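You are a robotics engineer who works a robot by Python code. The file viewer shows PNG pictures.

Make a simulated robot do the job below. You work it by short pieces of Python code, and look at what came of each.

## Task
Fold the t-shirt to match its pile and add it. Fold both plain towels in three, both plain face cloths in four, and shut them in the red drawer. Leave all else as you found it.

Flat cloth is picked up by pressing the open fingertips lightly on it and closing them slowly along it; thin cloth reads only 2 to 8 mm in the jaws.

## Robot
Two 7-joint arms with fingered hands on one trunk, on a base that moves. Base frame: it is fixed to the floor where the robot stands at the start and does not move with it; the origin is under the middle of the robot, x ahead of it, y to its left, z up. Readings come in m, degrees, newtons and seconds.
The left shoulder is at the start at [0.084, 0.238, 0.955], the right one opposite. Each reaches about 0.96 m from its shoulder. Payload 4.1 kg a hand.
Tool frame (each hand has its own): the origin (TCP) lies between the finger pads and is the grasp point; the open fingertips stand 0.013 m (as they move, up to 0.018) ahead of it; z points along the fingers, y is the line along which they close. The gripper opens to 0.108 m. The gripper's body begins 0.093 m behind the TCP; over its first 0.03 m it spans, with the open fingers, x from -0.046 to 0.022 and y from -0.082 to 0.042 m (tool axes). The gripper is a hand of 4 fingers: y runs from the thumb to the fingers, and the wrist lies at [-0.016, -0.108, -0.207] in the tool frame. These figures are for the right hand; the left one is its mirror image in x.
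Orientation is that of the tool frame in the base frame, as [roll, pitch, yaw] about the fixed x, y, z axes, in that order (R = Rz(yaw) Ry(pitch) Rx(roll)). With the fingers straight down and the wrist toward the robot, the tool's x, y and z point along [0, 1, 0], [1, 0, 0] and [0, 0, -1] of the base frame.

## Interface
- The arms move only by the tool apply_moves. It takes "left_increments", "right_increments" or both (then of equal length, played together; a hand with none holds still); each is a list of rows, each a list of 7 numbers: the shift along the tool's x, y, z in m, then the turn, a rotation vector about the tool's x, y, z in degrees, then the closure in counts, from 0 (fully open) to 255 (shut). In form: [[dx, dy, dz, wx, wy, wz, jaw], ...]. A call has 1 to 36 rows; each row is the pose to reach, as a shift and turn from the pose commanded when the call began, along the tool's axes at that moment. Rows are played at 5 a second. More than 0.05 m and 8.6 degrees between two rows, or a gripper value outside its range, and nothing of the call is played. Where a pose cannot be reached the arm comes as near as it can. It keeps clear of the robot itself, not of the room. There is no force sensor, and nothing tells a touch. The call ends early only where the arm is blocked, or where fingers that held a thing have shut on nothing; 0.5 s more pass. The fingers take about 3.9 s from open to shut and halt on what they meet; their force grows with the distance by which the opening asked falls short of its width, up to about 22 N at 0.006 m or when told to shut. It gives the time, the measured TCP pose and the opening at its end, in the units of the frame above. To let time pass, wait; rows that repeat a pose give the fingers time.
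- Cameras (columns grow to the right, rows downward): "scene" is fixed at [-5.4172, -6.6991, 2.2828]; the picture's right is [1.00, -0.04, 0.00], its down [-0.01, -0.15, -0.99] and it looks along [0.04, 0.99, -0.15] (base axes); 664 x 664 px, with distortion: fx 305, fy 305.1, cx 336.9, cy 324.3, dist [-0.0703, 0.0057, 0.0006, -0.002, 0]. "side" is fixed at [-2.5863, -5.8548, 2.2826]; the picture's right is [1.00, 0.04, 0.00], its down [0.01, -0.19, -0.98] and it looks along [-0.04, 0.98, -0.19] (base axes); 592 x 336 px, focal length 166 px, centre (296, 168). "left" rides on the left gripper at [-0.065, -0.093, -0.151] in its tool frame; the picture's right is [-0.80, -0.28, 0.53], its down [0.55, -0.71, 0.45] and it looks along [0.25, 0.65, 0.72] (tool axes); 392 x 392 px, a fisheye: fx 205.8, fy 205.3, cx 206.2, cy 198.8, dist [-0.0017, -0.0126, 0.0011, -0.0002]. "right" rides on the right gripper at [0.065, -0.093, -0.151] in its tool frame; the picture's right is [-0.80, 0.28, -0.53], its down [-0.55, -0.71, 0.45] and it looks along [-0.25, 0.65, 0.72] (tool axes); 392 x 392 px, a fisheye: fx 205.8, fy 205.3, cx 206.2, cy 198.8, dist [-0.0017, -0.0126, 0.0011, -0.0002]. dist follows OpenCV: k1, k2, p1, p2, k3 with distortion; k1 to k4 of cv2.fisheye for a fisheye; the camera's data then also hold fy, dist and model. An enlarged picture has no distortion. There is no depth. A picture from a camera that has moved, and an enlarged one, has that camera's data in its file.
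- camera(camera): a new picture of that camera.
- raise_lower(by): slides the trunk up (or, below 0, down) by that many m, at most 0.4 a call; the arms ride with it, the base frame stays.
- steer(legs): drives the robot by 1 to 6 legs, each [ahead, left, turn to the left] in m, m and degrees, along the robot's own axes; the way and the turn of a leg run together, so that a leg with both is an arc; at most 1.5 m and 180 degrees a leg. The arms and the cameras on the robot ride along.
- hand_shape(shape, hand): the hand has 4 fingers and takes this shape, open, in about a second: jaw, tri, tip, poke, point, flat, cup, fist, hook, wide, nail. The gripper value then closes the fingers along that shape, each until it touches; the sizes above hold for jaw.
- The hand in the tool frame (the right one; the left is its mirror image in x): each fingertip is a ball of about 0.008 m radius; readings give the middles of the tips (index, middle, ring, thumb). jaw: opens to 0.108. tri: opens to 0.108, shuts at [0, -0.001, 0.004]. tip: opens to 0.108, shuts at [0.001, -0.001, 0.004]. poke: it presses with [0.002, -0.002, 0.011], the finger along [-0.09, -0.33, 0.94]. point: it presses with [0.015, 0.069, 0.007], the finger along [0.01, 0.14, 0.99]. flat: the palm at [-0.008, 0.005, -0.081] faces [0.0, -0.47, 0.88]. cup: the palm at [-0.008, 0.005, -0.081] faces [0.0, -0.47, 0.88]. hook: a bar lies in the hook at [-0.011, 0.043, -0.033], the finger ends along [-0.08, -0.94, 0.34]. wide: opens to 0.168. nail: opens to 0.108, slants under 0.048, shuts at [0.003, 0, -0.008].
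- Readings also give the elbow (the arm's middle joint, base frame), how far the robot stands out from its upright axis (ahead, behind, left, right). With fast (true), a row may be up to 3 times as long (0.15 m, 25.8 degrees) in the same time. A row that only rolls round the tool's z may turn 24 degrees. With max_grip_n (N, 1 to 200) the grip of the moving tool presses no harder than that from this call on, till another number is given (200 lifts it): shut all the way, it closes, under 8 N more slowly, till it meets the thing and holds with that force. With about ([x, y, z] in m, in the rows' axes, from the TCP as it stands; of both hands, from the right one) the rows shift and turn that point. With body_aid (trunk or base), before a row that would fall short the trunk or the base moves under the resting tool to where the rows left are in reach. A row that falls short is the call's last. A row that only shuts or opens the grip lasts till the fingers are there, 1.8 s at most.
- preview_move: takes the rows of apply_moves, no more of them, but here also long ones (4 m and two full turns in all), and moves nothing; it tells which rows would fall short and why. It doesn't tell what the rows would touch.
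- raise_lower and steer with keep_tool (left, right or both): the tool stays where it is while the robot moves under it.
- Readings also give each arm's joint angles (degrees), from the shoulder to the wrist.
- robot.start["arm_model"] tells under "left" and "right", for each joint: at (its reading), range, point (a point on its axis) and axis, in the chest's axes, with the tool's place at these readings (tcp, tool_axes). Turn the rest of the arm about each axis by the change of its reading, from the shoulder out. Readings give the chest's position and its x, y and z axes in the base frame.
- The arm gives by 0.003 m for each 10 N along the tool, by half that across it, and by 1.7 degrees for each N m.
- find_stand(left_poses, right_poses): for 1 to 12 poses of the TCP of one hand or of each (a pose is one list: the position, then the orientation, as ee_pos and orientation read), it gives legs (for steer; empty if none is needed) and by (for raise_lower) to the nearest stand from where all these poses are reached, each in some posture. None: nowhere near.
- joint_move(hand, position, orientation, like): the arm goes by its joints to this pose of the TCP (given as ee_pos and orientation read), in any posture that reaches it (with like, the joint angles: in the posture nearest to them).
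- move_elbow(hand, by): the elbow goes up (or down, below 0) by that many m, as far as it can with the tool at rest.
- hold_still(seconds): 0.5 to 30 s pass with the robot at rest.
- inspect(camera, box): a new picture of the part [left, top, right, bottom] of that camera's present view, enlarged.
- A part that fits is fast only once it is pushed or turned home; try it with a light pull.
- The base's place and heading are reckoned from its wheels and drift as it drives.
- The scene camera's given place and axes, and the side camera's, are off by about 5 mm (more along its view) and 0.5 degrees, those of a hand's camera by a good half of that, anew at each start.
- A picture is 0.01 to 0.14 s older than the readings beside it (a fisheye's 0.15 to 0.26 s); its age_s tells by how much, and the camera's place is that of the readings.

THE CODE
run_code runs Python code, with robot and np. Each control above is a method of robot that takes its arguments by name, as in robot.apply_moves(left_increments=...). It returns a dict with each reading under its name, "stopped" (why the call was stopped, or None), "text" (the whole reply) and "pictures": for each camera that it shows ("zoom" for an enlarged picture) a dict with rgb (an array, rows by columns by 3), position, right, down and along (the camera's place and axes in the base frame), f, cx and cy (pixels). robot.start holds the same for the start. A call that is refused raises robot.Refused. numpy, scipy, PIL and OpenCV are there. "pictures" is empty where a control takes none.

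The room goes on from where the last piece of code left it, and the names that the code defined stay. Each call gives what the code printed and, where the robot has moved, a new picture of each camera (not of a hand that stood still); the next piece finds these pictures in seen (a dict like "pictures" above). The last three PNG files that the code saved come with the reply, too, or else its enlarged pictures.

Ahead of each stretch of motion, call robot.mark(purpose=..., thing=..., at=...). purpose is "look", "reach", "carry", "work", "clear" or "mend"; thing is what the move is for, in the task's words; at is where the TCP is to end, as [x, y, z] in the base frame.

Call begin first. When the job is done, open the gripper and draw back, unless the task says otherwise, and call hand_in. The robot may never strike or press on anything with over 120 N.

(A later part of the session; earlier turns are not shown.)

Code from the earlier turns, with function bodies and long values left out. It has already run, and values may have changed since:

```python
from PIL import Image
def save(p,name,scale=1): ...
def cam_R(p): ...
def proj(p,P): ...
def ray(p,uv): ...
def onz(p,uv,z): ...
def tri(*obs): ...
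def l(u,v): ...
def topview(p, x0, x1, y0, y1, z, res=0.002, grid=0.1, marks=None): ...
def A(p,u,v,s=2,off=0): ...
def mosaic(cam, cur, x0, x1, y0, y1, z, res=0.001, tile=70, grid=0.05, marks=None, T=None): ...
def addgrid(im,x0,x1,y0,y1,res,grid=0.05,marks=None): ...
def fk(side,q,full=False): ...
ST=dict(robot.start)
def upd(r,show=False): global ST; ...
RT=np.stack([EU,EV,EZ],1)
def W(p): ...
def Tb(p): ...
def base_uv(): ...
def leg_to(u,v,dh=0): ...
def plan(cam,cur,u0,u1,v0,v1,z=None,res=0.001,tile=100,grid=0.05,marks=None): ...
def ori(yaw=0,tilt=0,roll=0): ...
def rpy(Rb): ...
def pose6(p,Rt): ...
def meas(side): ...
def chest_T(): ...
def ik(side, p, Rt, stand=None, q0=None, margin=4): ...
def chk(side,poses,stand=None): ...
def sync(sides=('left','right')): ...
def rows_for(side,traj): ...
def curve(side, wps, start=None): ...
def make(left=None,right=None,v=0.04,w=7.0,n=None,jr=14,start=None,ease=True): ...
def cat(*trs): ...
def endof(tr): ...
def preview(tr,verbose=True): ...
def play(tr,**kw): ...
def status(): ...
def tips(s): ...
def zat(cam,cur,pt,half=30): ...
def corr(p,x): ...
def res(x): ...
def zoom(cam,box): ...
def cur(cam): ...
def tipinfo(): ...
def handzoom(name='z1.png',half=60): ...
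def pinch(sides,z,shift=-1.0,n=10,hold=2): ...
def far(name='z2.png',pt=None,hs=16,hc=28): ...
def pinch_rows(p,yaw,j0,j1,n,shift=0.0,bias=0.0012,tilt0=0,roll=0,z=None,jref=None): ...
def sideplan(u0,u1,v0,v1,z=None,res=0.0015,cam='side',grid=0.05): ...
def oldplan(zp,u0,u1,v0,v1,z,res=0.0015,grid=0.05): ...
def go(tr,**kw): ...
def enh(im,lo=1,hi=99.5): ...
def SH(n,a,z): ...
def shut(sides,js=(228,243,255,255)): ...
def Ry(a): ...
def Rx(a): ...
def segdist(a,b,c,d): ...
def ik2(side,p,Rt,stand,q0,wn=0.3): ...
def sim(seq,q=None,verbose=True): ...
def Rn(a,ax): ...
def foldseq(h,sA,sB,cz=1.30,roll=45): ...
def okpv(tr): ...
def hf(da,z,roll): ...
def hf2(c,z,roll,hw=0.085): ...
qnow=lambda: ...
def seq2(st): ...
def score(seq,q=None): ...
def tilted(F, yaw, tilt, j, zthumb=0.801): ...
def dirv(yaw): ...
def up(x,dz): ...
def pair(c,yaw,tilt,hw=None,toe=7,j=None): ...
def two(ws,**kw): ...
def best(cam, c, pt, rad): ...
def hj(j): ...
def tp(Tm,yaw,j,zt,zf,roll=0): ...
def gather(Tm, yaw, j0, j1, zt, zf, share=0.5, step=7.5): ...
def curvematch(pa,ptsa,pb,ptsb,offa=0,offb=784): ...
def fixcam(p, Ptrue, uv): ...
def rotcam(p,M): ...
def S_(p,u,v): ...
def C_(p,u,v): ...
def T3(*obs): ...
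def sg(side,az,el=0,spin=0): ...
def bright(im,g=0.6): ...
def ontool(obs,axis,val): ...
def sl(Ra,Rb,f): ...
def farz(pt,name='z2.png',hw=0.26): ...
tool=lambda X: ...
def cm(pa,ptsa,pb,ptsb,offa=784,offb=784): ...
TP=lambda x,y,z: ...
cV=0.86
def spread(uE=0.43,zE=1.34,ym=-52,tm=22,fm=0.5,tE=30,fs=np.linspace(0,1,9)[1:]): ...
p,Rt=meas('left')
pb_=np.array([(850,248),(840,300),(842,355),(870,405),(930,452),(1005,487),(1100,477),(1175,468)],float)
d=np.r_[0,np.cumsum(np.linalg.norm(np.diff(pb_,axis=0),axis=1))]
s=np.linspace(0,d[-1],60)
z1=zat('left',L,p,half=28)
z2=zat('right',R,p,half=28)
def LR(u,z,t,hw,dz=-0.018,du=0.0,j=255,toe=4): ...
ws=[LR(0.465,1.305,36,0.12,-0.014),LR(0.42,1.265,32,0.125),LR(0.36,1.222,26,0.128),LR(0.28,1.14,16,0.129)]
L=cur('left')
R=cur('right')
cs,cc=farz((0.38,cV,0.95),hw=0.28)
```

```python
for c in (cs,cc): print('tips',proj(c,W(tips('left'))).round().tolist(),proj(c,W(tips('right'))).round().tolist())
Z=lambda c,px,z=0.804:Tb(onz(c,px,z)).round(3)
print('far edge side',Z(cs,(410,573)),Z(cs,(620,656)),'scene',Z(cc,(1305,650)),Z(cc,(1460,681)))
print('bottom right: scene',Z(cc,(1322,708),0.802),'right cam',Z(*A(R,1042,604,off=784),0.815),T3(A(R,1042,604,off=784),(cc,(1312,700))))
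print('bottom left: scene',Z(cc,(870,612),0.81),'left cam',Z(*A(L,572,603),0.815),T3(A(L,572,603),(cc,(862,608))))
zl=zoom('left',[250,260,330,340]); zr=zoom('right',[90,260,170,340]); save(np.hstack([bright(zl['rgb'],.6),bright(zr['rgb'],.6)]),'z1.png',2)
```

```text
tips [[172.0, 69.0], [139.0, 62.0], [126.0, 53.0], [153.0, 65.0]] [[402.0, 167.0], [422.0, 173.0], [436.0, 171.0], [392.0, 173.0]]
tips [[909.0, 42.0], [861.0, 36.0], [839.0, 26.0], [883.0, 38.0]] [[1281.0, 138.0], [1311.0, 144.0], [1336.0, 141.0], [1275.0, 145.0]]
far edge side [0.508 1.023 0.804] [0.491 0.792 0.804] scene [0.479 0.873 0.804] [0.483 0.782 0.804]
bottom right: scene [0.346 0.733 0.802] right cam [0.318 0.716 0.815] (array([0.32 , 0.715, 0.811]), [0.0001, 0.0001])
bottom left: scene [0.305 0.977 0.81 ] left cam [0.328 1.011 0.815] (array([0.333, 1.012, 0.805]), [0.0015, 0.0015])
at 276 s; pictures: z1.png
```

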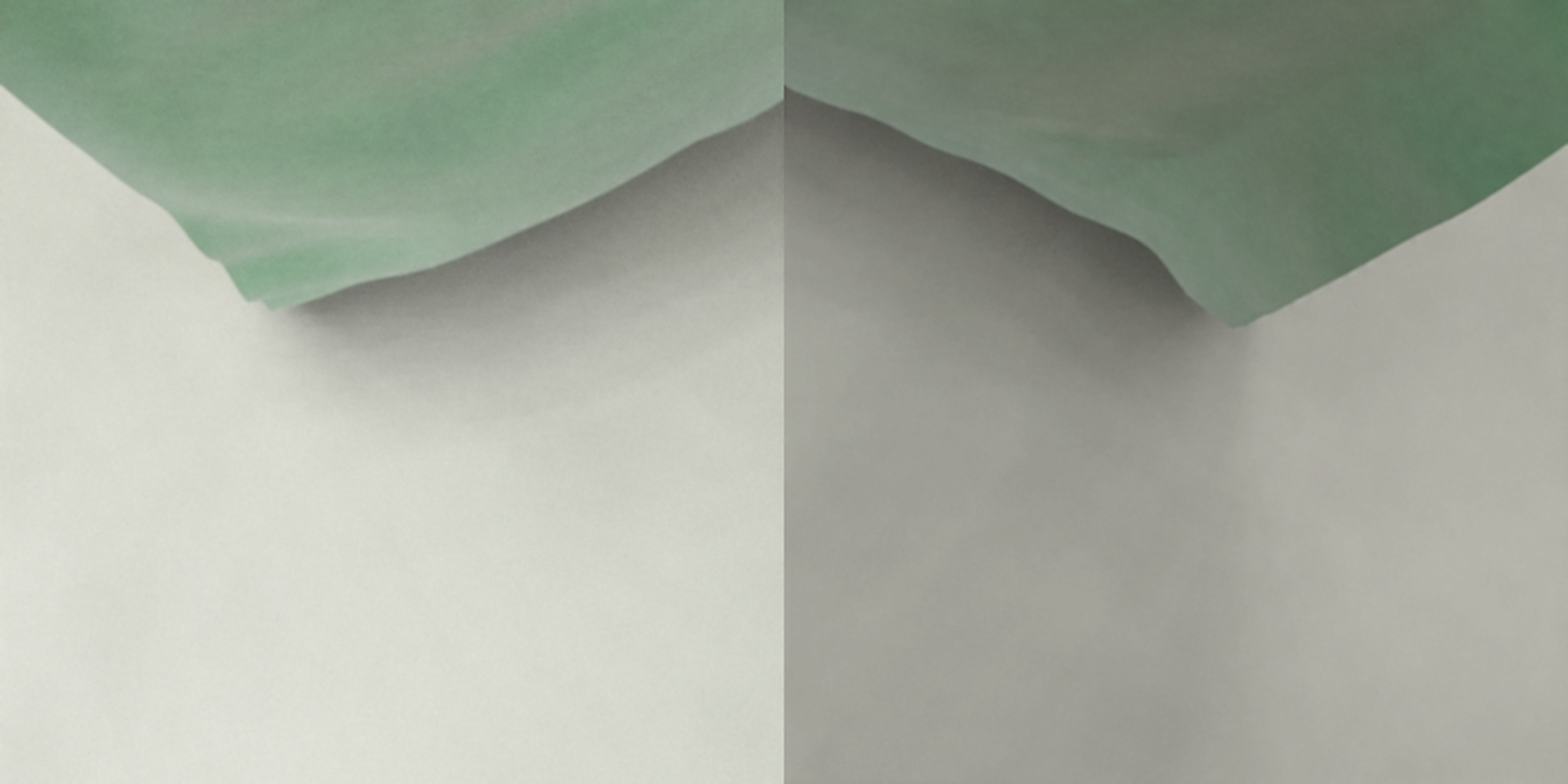

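```python
def LR2(u,z,t,vl,vr=0.731,dz=-0.018,du=0.0,j=255,toe=4): return ((np.array([u,vl,z]),ori(-toe,t),j),(np.array([u+du,vr,z+dz]),ori(toe,t),j))
ws=[LR2(0.32,1.135,16,0.992),LR2(0.36,1.114,16,0.994),LR2(0.42,1.061,15,0.997),LR2(0.48,1.004,14,1.0),LR2(0.525,0.976,12,1.002)]
robot.mark(purpose='work',thing='green towel',at=[float(x) for x in W([0.525,cV,0.97])])
r=go(two(ws,v=0.022))
L=cur('left'); R=cur('right'); save(np.hstack([bright(L['rgb'],.7),bright(R['rgb'],.7)]),'z1.png',2)
cs,cc=farz((0.42,cV,0.88),hw=0.24); tipinfo()
save(np.hstack([plan('left',L,0.25,0.56,0.66,1.06,z=0.812,res=0.0006),plan('right',R,0.25,0.56,0.66,1.06,z=0.812,res=0.0006)]),'z3.png')
```

```text
left t=280 [0.5256 1.0032 0.9761] err [0.0006 0.0012 0.0001] 0.1deg gap 0.0 q [ 70.  43. -87.  81.  29. -45.  81.] elb [0.12 1.25 1.24]
right t=280 [0.5247 0.7301 0.9577] err [-0.0003 -0.0009 -0.0003] 0.4deg gap 0.0 q [ 57.  31. -62.  77.  21. -56.  64.] elb [0.11 0.49 1.14]
left tips z [0.9638 0.9641 0.9675 0.9667] tool [0.0066 0.0058 0.0002 0.0041 0.0001 0.0006 0.0018 0.0018]
right tips z [0.9457 0.9452 0.95   0.9442] tool [ 0.0034  0.0048  0.0027  0.0052 -0.0002 -0.0002 -0.0089  0.0037]
at 280 s; pictures: scene, right, left, side, z1.png, z2.png, z3.png
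```

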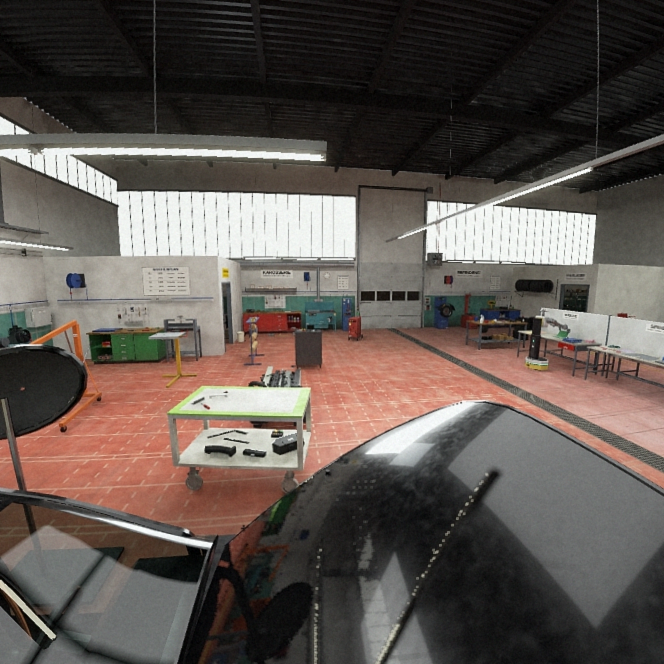

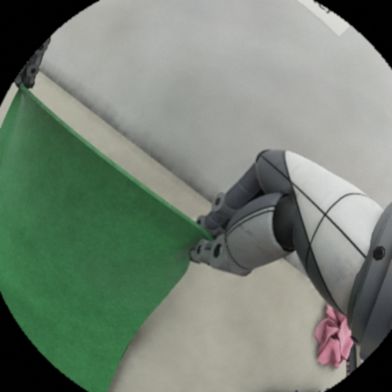

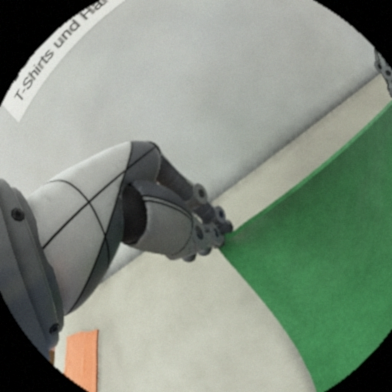

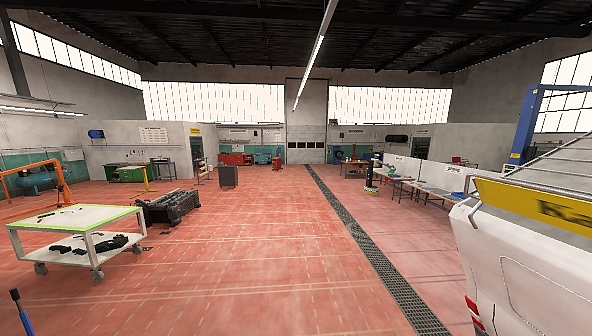

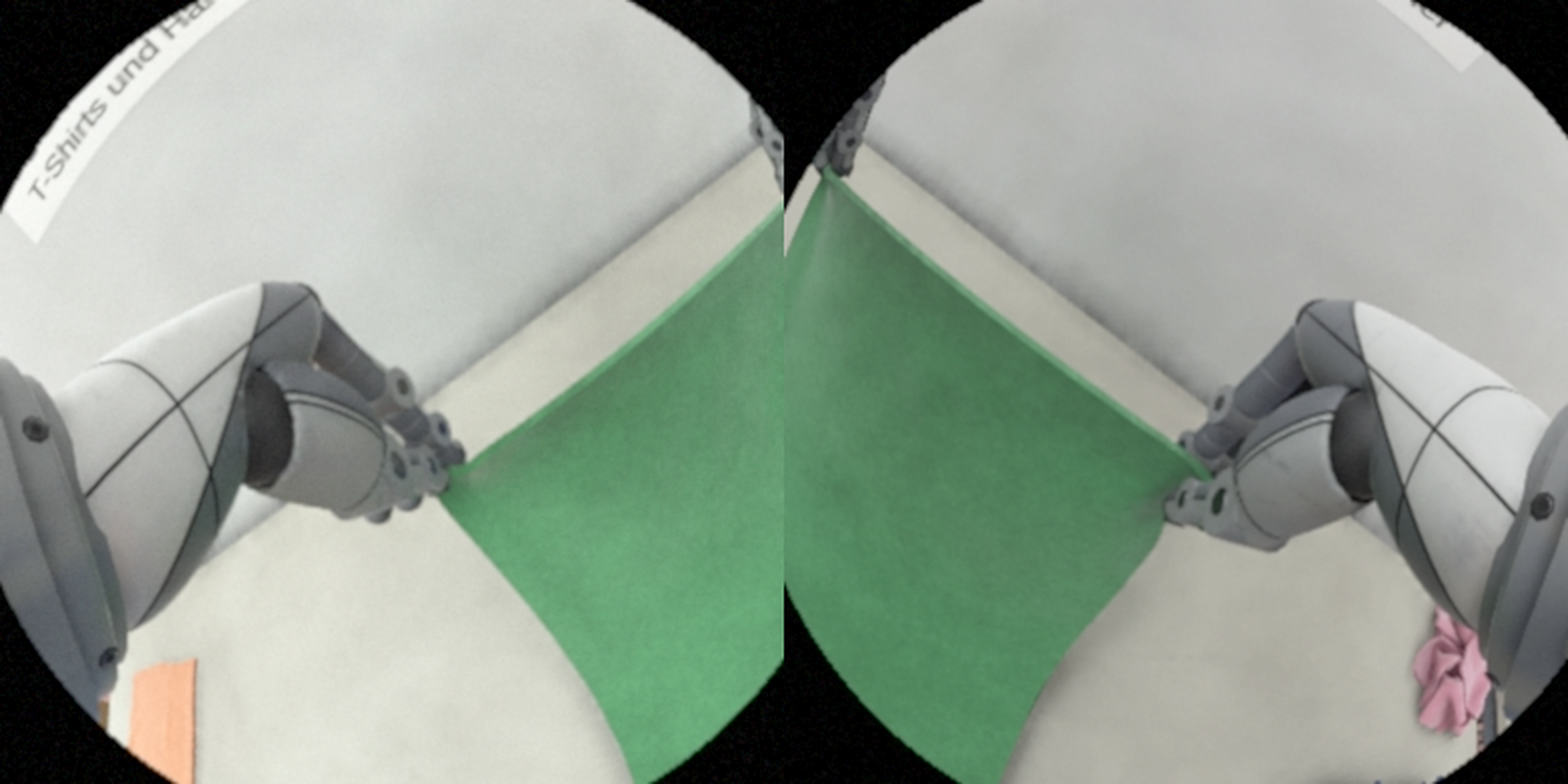

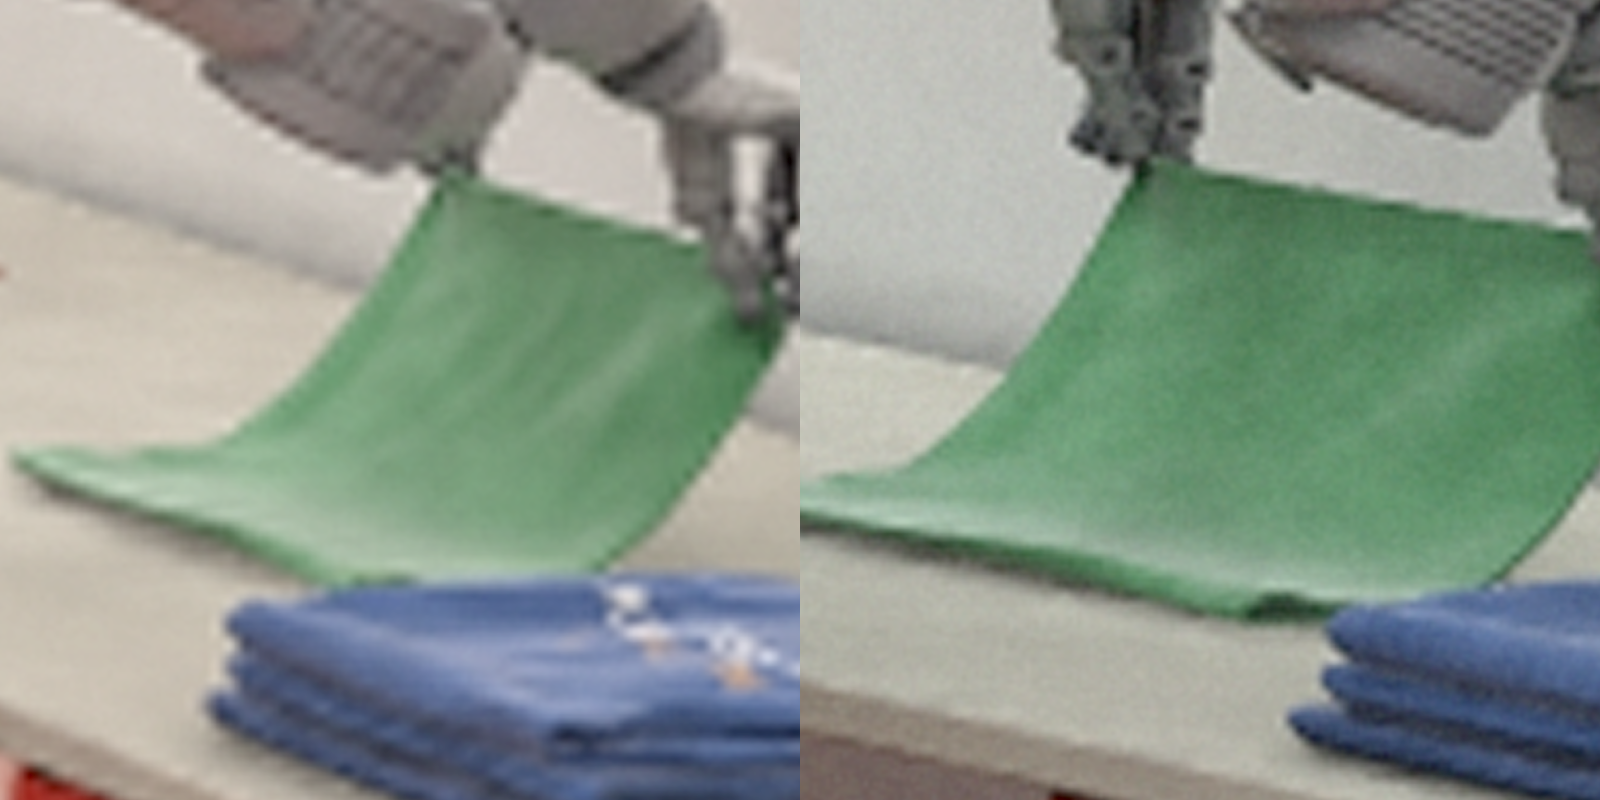

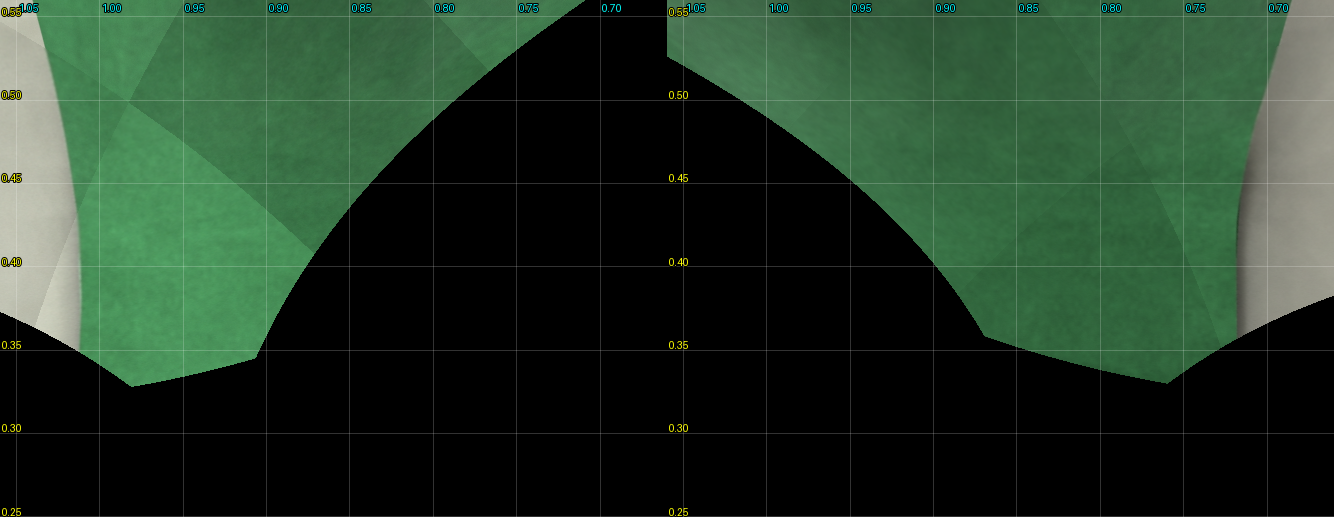

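```python
def onv(c,px,v):
    o,d=ray(c,px); o=Tb(o); d=RT.T@d; return (o+d*(v-o[1])/d[1]).round(3)
print('right end',onv(cc,(1243,610),0.717),'left end',onv(cs,(10,459),1.012))
for c in (cs,cc): print('tips',proj(c,W(tips('left'))).round().tolist(),proj(c,W(tips('right'))).round().tolist())
zl=zoom('left',[270,330,392,392]); zr=zoom('right',[60,330,182,392]); save(np.hstack([bright(zl['rgb'],.7),bright(zr['rgb'],.7)]),'z1.png',2)
print(zl['rgb'].shape)
```

```text
right end [0.305 0.717 0.81 ] left end [0.309 1.012 0.817]
tips [[469.0, 176.0], [430.0, 166.0], [414.0, 155.0], [449.0, 167.0]] [[767.0, 306.0], [791.0, 314.0], [809.0, 312.0], [755.0, 313.0]]
tips [[1185.0, 160.0], [1129.0, 150.0], [1104.0, 138.0], [1159.0, 150.0]] [[1654.0, 287.0], [1689.0, 294.0], [1721.0, 291.0], [1648.0, 294.0]]
(392, 392, 3)
at 280 s; pictures: z1.png
```

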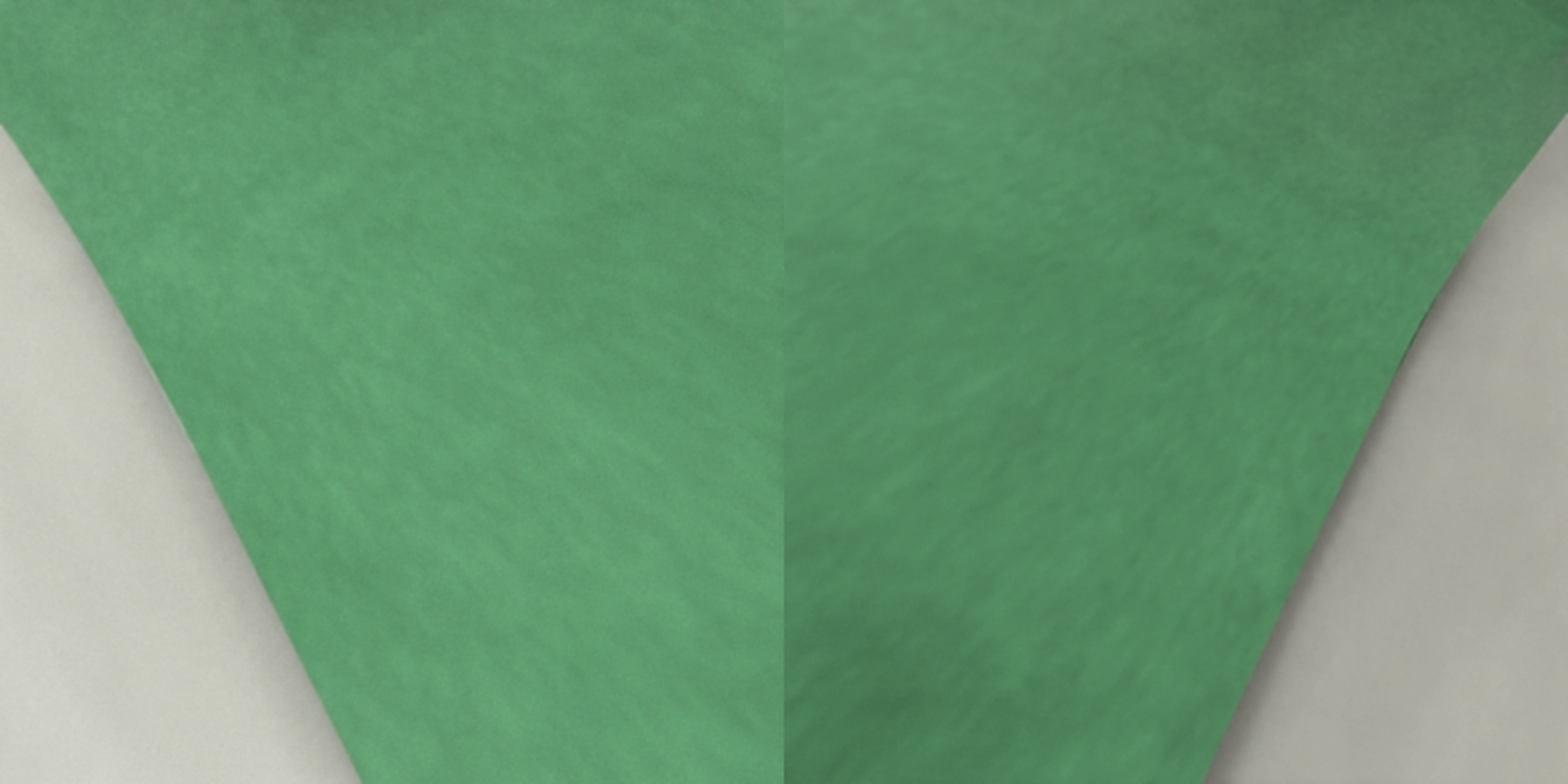

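```python
cs,cc=farz((0.42,cV,0.88),hw=0.30)
pts=np.array([onv(cc_,px,1.008) for cc_,px in []]) if False else None
for nm,c in (('side',cs),('scene',cc)):
    im=np.array(Image.open('z2.png')).astype(int); g=(im[...,1]-im[...,0]>14)&(im[...,1]-im[...,2]>10)
    x0=0 if nm=='side' else 800; m=g[:,x0:x0+800]
    xs=np.where(m.any(0))[0]; top=[(x+x0,np.where(m[:,x])[0].min()) for x in range(xs.min()+6,xs.max(),30)]
    P=np.array([onv(c,px,1.01) for px in top]); P=P[P[:,0]<0.525]
    print(nm,P[:,[0,2]].tolist()); 
    Q=np.vstack([P[:,[0,2]],[0.527,0.968]]); print('len',np.linalg.norm(np.diff(Q,axis=0),axis=1).sum(), 'from',Q[0])
```

```text
side [[0.316, 0.821], [0.337, 0.822], [0.358, 0.819], [0.379, 0.82], [0.399, 0.822], [0.42, 0.825], [0.439, 0.838], [0.458, 0.854], [0.477, 0.876], [0.495, 0.902], [0.512, 0.934]]
len 0.28652377428517506 from [0.316 0.821]
scene [[0.309, 0.817], [0.33, 0.819], [0.351, 0.817], [0.371, 0.815], [0.392, 0.818], [0.412, 0.82], [0.431, 0.831], [0.45, 0.847], [0.468, 0.868], [0.485, 0.892], [0.502, 0.921], [0.519, 0.95]]
len 0.2943949118074494 from [0.309 0.817]
at 280 s; pictures: z2.png
```

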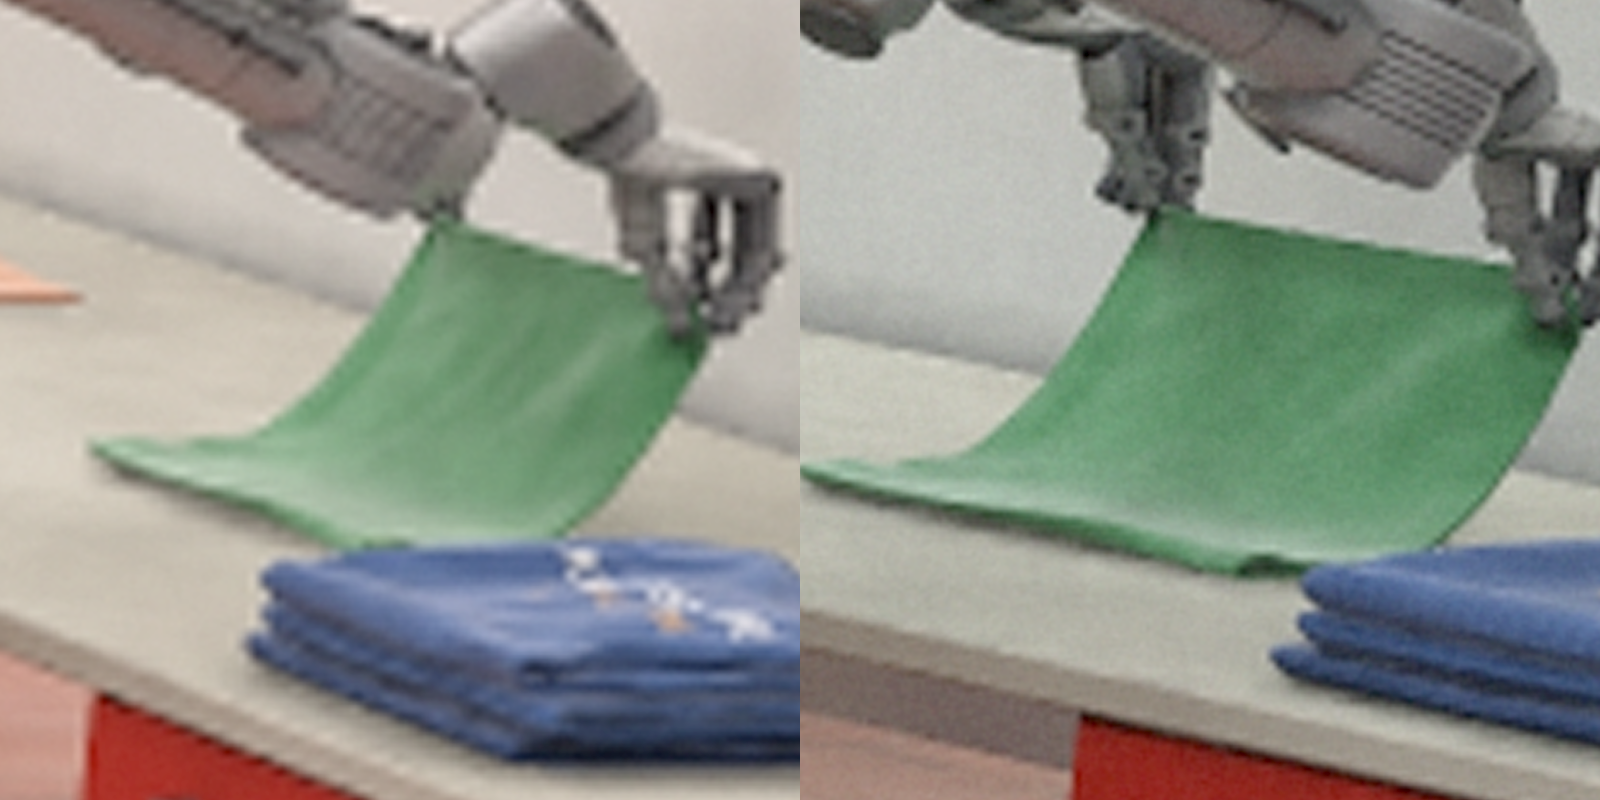

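```python
L=cur('left'); R=cur('right'); p,Rt=meas('left')
z1=zat('left',L,p,half=28); z2=zat('right',R,p,half=28); save(np.hstack([bright(z1['rgb'],.5),bright(z2['rgb'],.5)]),'z1.png',2); print(ST['left_fingertips'])
```

```text
[[-0.0129, 0.0066, 0.0058], [0.0123, 0.0002, 0.0041], [0.027, 0.0001, 0.0006], [-0.0032, 0.0018, 0.0018]]
at 280 s; pictures: z1.png
```

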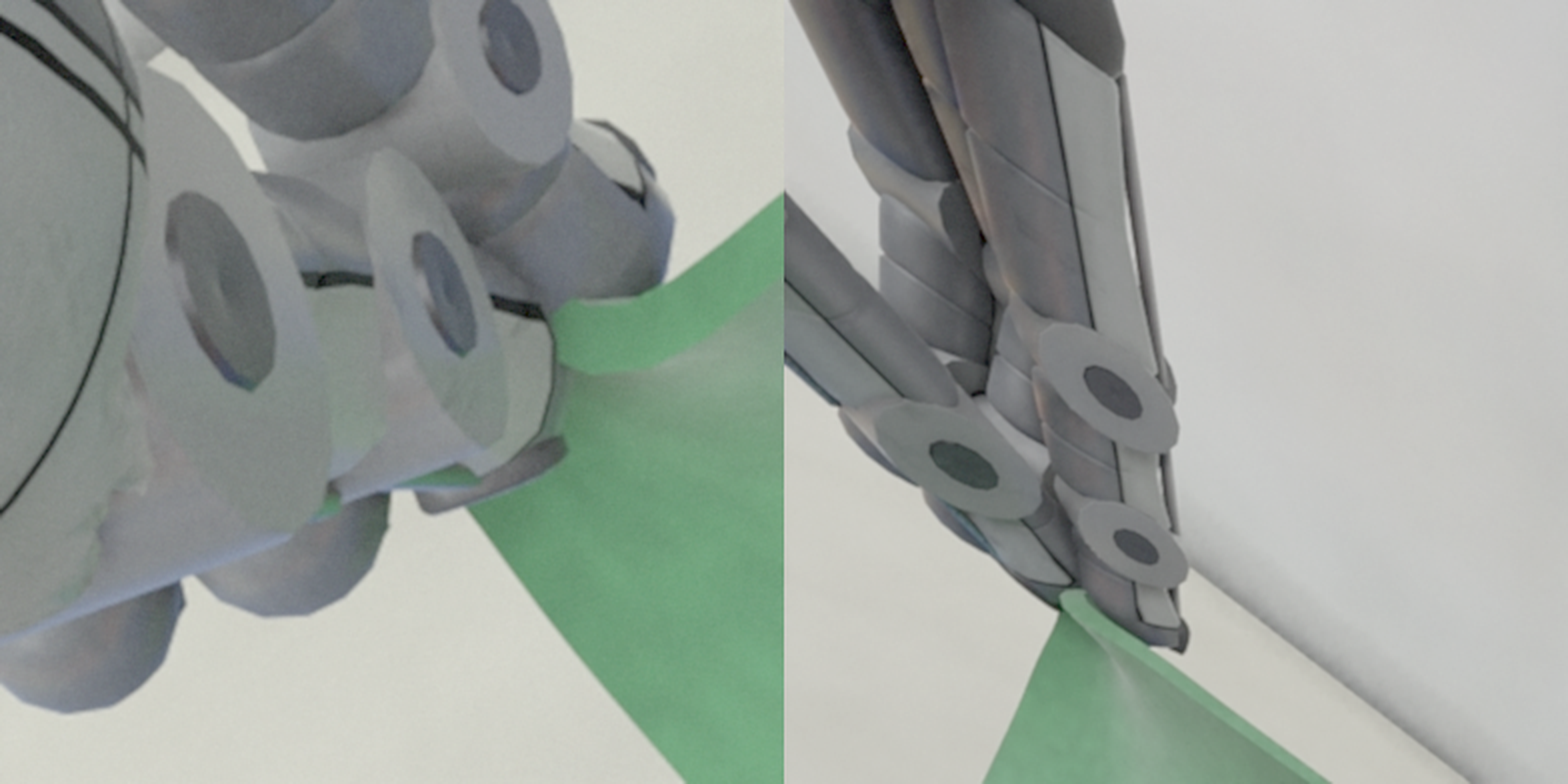

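```python
ws=[LR2(0.475,1.038,15,1.0),LR2(0.445,1.085,16,0.999),LR2(0.44,1.115,16,0.999)]
robot.mark(purpose='mend',thing='green towel',at=[float(x) for x in W([0.44,cV,1.11])])
r=go(two(ws,v=0.024))
L=cur('left'); R=cur('right')
cs,cc=farz((0.40,cV,0.92),hw=0.30)
def profile(v=1.01,umax=0.6,cams=None):
    im=np.array(Image.open('z2.png')).astype(int); g=(im[...,1]-im[...,0]>14)&(im[...,1]-im[...,2]>10)
    for nm,c in (('side',cs),('scene',cc)):
        x0=0 if nm=='side' else 800; m=g[:,x0:x0+800]
        ys=np.where(m.any(1))[0]; P=np.array([onv(c,(np.where(m[y])[0].min()+x0,y),v) for y in range(ys.min()+20,ys.max(),22)]); print(nm,P[:,[0,2]].tolist())
profile()
save(np.hstack([plan('left',L,0.25,0.56,0.66,1.06,z=0.812,res=0.0006),plan('right',R,0.25,0.56,0.66,1.06,z=0.812,res=0.0006)]),'z3.png')
```

```text
left t=283 [0.4409 0.9996 1.1147] err [ 0.0009  0.0006 -0.0003] 0.2deg gap 0.0 q [ 77.  58. -83. 111.  31. -61.  86.] elb [0.09 1.31 1.32]
right t=283 [0.44   0.7301 1.0973] err [ 0.     -0.0009  0.0003] 0.4deg gap 0.0 q [ 58.  42. -56. 107.  23. -78.  68.] elb [0.1  0.43 1.18]
side [[0.577, 1.058], [0.57, 1.043], [0.439, 1.029], [0.434, 1.015], [0.431, 1.0], [0.429, 0.985], [0.425, 0.97], [0.421, 0.955], [0.419, 0.94], [0.414, 0.925], [0.408, 0.91], [0.401, 0.895], [0.398, 0.88], [0.387, 0.866], [0.377, 0.851], [0.364, 0.836], [0.337, 0.821], [0.349, 0.806], [0.387, 0.79], [0.434, 0.775], [0.484, 0.759]]
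scene [[0.447, 1.096], [0.441, 1.083], [0.439, 1.069], [0.437, 1.056], [0.435, 1.042], [0.434, 1.029], [0.431, 1.015], [0.428, 1.002], [0.426, 0.988], [0.423, 0.975], [0.42, 0.962], [0.417, 0.948], [0.416, 0.935], [0.412, 0.921], [0.406, 0.908], [0.4, 0.894], [0.397, 0.881], [0.391, 0.867], [0.379, 0.854], [0.371, 0.841], [0.346, 0.828], [0.332, 0.814], [0.351, 0.8], [0.418, 0.785], [0.504, 0.77], [0.583, 0.754], [0.639, 0.739]]
at 284 s; pictures: scene, right, left, side, z2.png, z3.png
```

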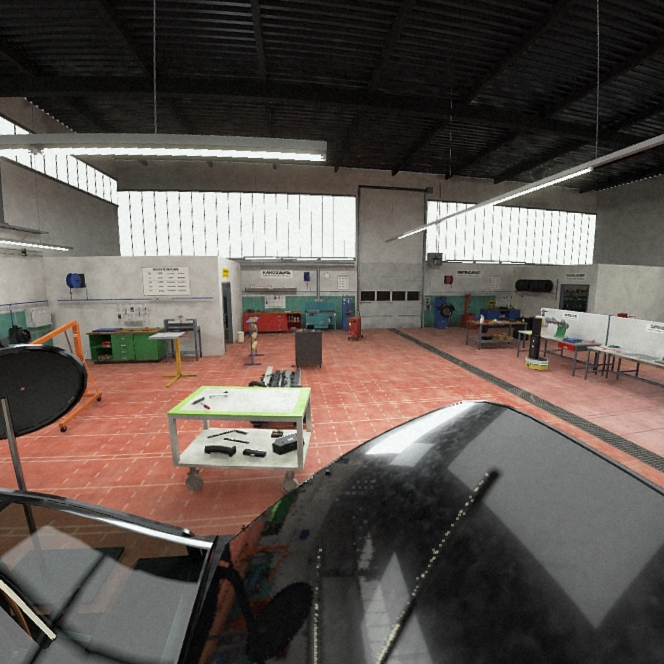

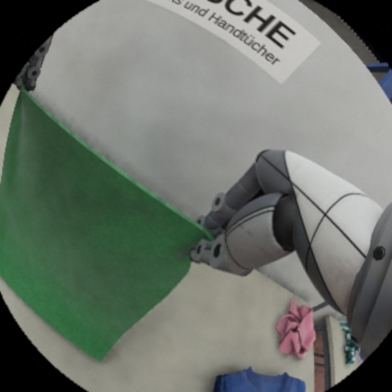

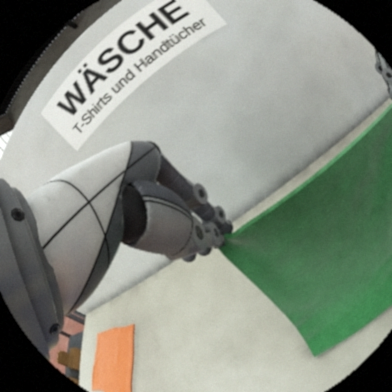

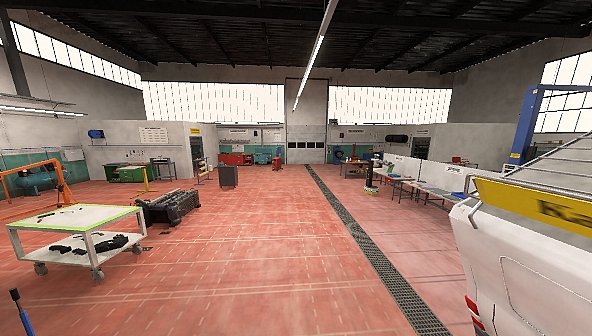

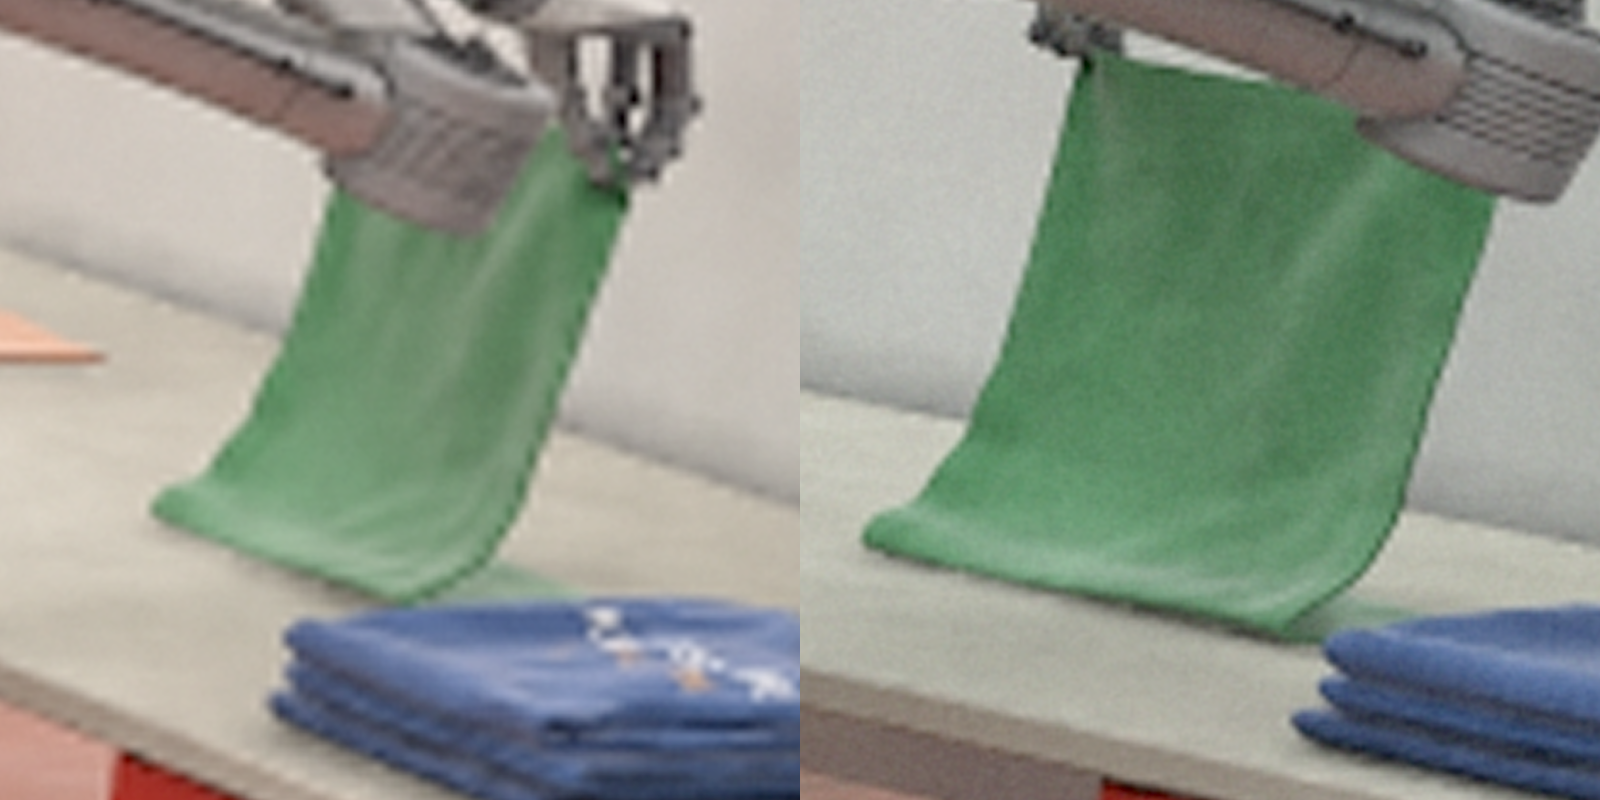

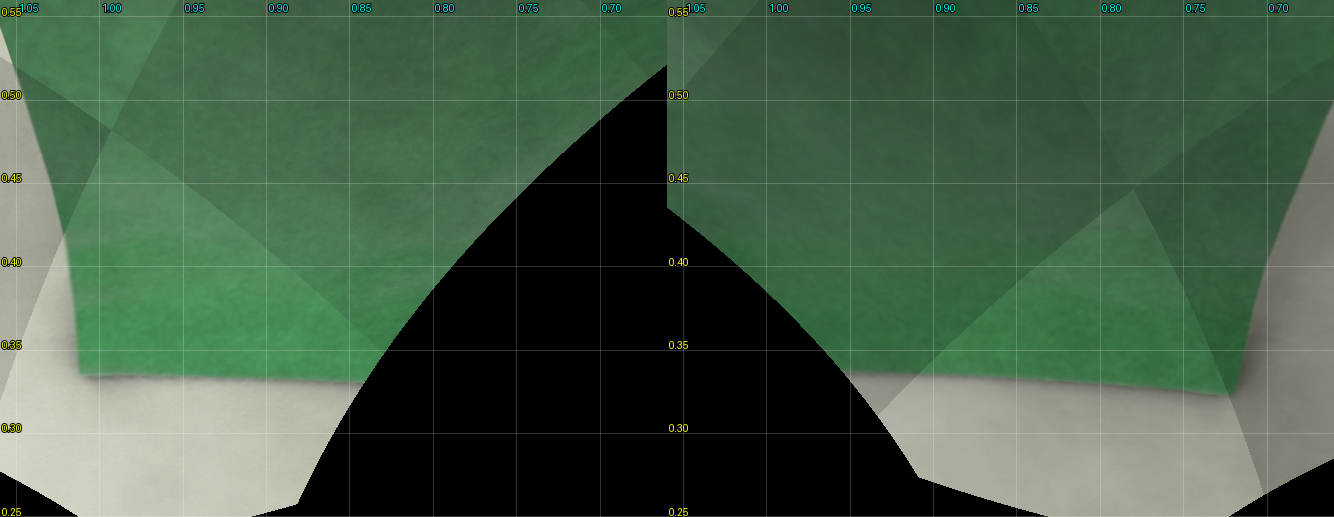

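```python
ws=[LR2(0.463,1.098,16,1.0,dz=-0.013,du=0.004),LR2(0.50,1.051,15,1.001,dz=-0.013,du=0.004),LR2(0.537,0.992,14,1.002,dz=-0.013,du=0.002),LR2(0.532,0.976,14,1.002,dz=-0.014),
    LR2(0.485,0.978,18,1.002,dz=-0.015),LR2(0.42,0.960,24,1.003,dz=-0.013,du=0.004),LR2(0.377,0.912,32,1.005,dz=-0.008,du=0.008),LR2(0.348,0.868,40,1.006,dz=-0.004,du=0.010)]
robot.mark(purpose='work',thing='green towel',at=[float(x) for x in W([0.34,cV,0.84])])
r=go(two(ws,v=0.02))
L=cur('left'); R=cur('right')
cs,cc=farz((0.42,cV,0.86),hw=0.28)
save(np.hstack([plan('left',L,0.25,0.56,0.66,1.06,z=0.815,res=0.0006),plan('right',R,0.25,0.56,0.66,1.06,z=0.815,res=0.0006)]),'z3.png'); tipinfo()
```

```text
left t=289 [0.3477 1.0066 0.8677] err [-0.0003  0.0006 -0.0003] 0.2deg gap 0.0 q [ 37.  46. -83.  96. -44. -60. 118.] elb [-0.01  1.31  1.09]
right t=289 [0.3563 0.7304 0.8646] err [-0.0017 -0.0006  0.0006] 0.0deg gap 0.0 q [ 24.  32. -62.  91. -48. -52.  99.] elb [-0.06  0.43  1.  ]
left tips z [0.8595 0.8567 0.8593 0.8581] tool [0.0076 0.0067 0.0002 0.0041 0.0001 0.0006 0.0008 0.0028]
right tips z [0.855  0.8544 0.8566 0.848 ] tool [ 0.0023  0.004   0.0027  0.0052 -0.0002 -0.0002 -0.0089  0.0037]
at 289 s; pictures: scene, right, left, side, z2.png, z3.png
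```

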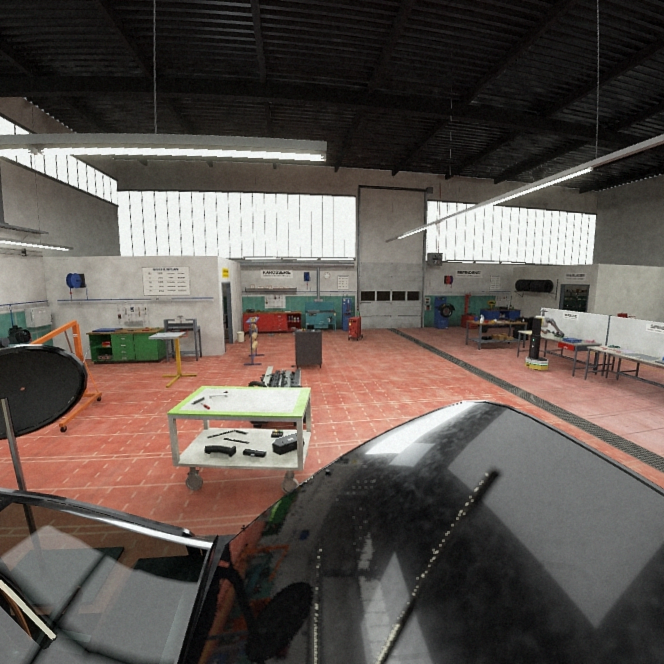

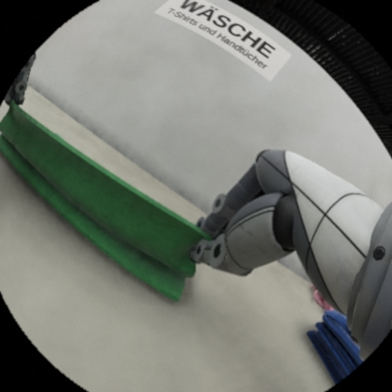

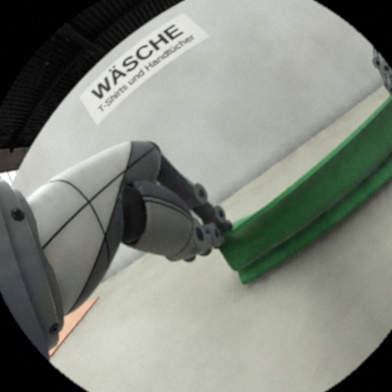

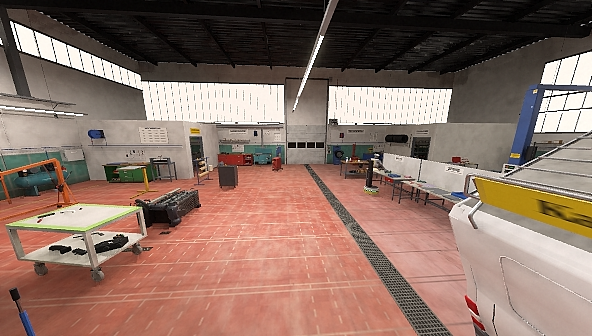

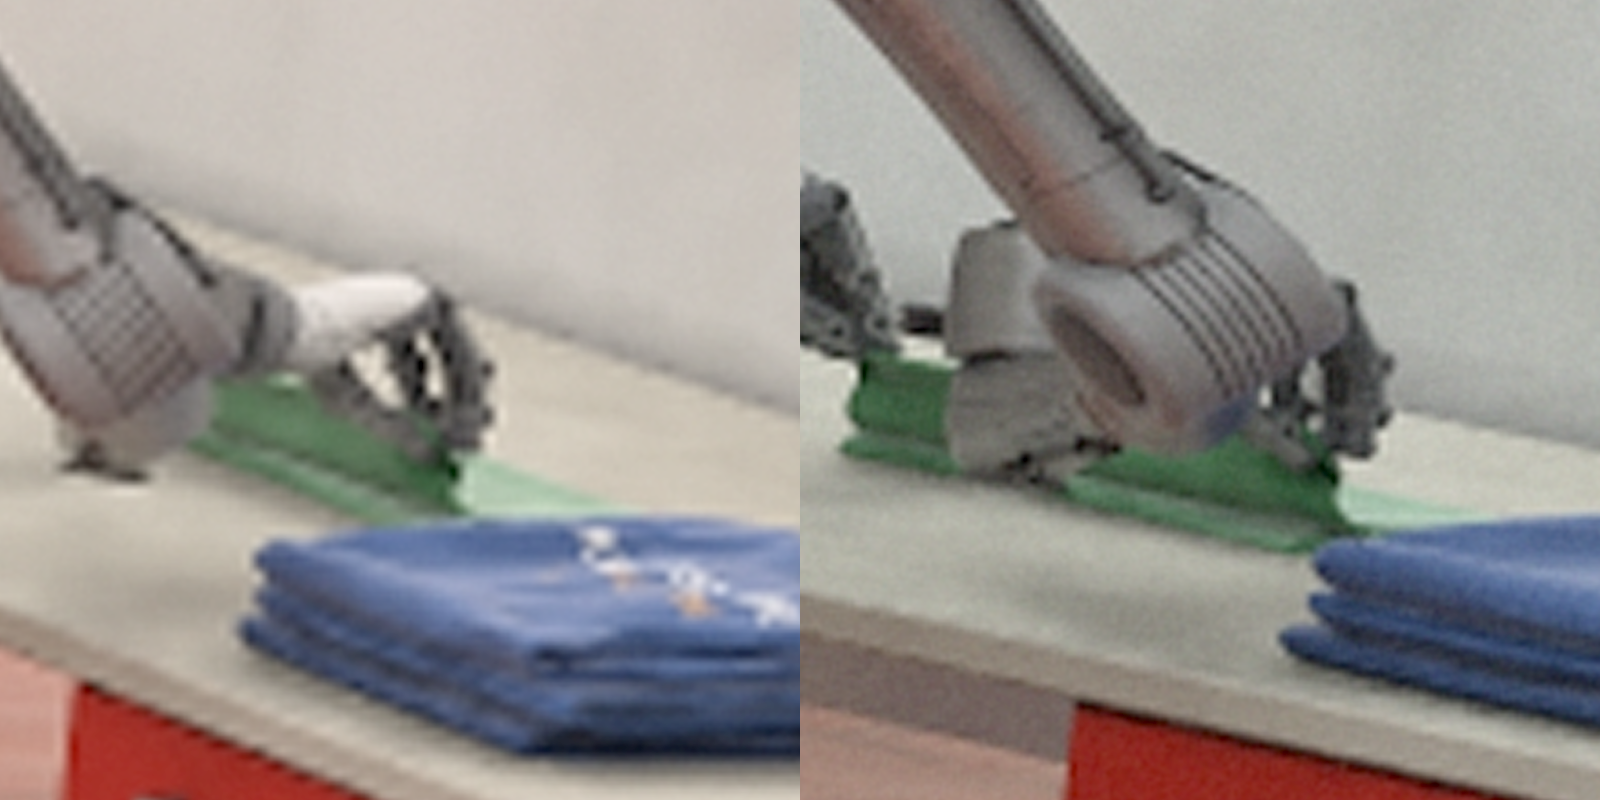

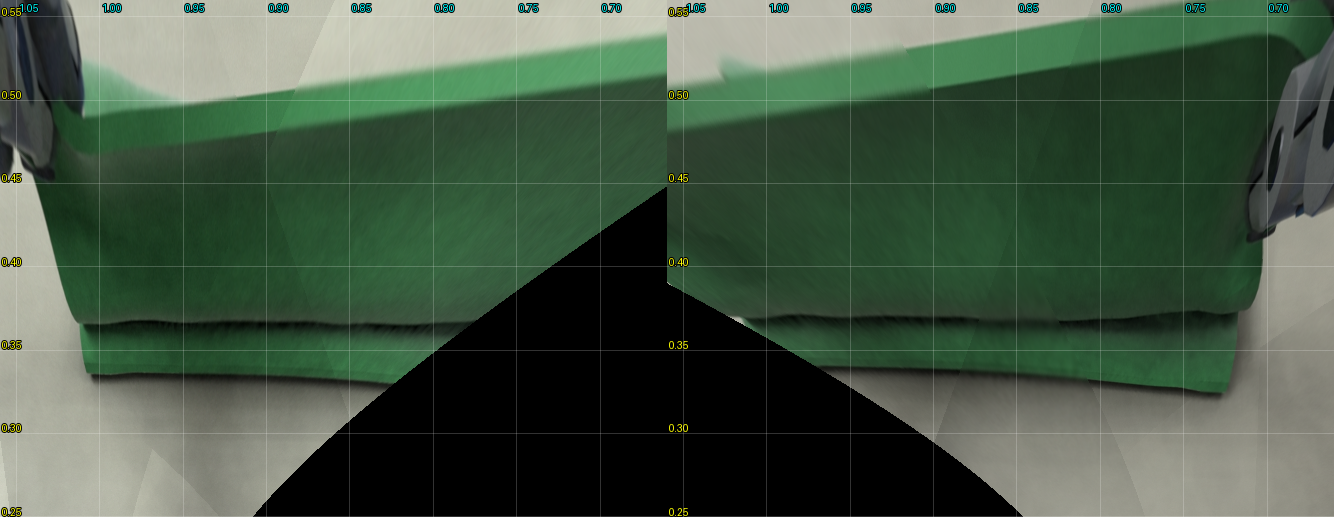

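```python
for z in (0.805,0.82,0.83): print(z,'side',Z(cs,(468,458),z),Z(cs,(610,512),z),'scene',Z(cc,(1342,488),z),Z(cc,(1480,511),z))
zl=zoom('left',[205,195,285,290]); zr=zoom('right',[0,85,70,175]); zr2=zoom('right',[140,215,230,305])
save(np.hstack([bright(zl['rgb'],.55),bright(zr['rgb'],.55)]),'z1.png',2); save(bright(zr2['rgb'],.55),'z3.png',2)
cs,cc=farz((0.42,0.80,0.84),hw=0.15)
```

```text
0.805 side [0.52  0.938 0.805] [0.512 0.79  0.805] scene [0.533 0.876 0.805] [0.548 0.807 0.805]
0.82 side [0.477 0.874 0.82 ] [0.469 0.727 0.82 ] scene [0.46  0.807 0.82 ] [0.475 0.738 0.82 ]
0.83 side [0.447 0.831 0.83 ] [0.44  0.686 0.83 ] scene [0.411 0.761 0.83 ] [0.426 0.693 0.83 ]
at 289 s; pictures: z1.png, z3.png, z2.png
```

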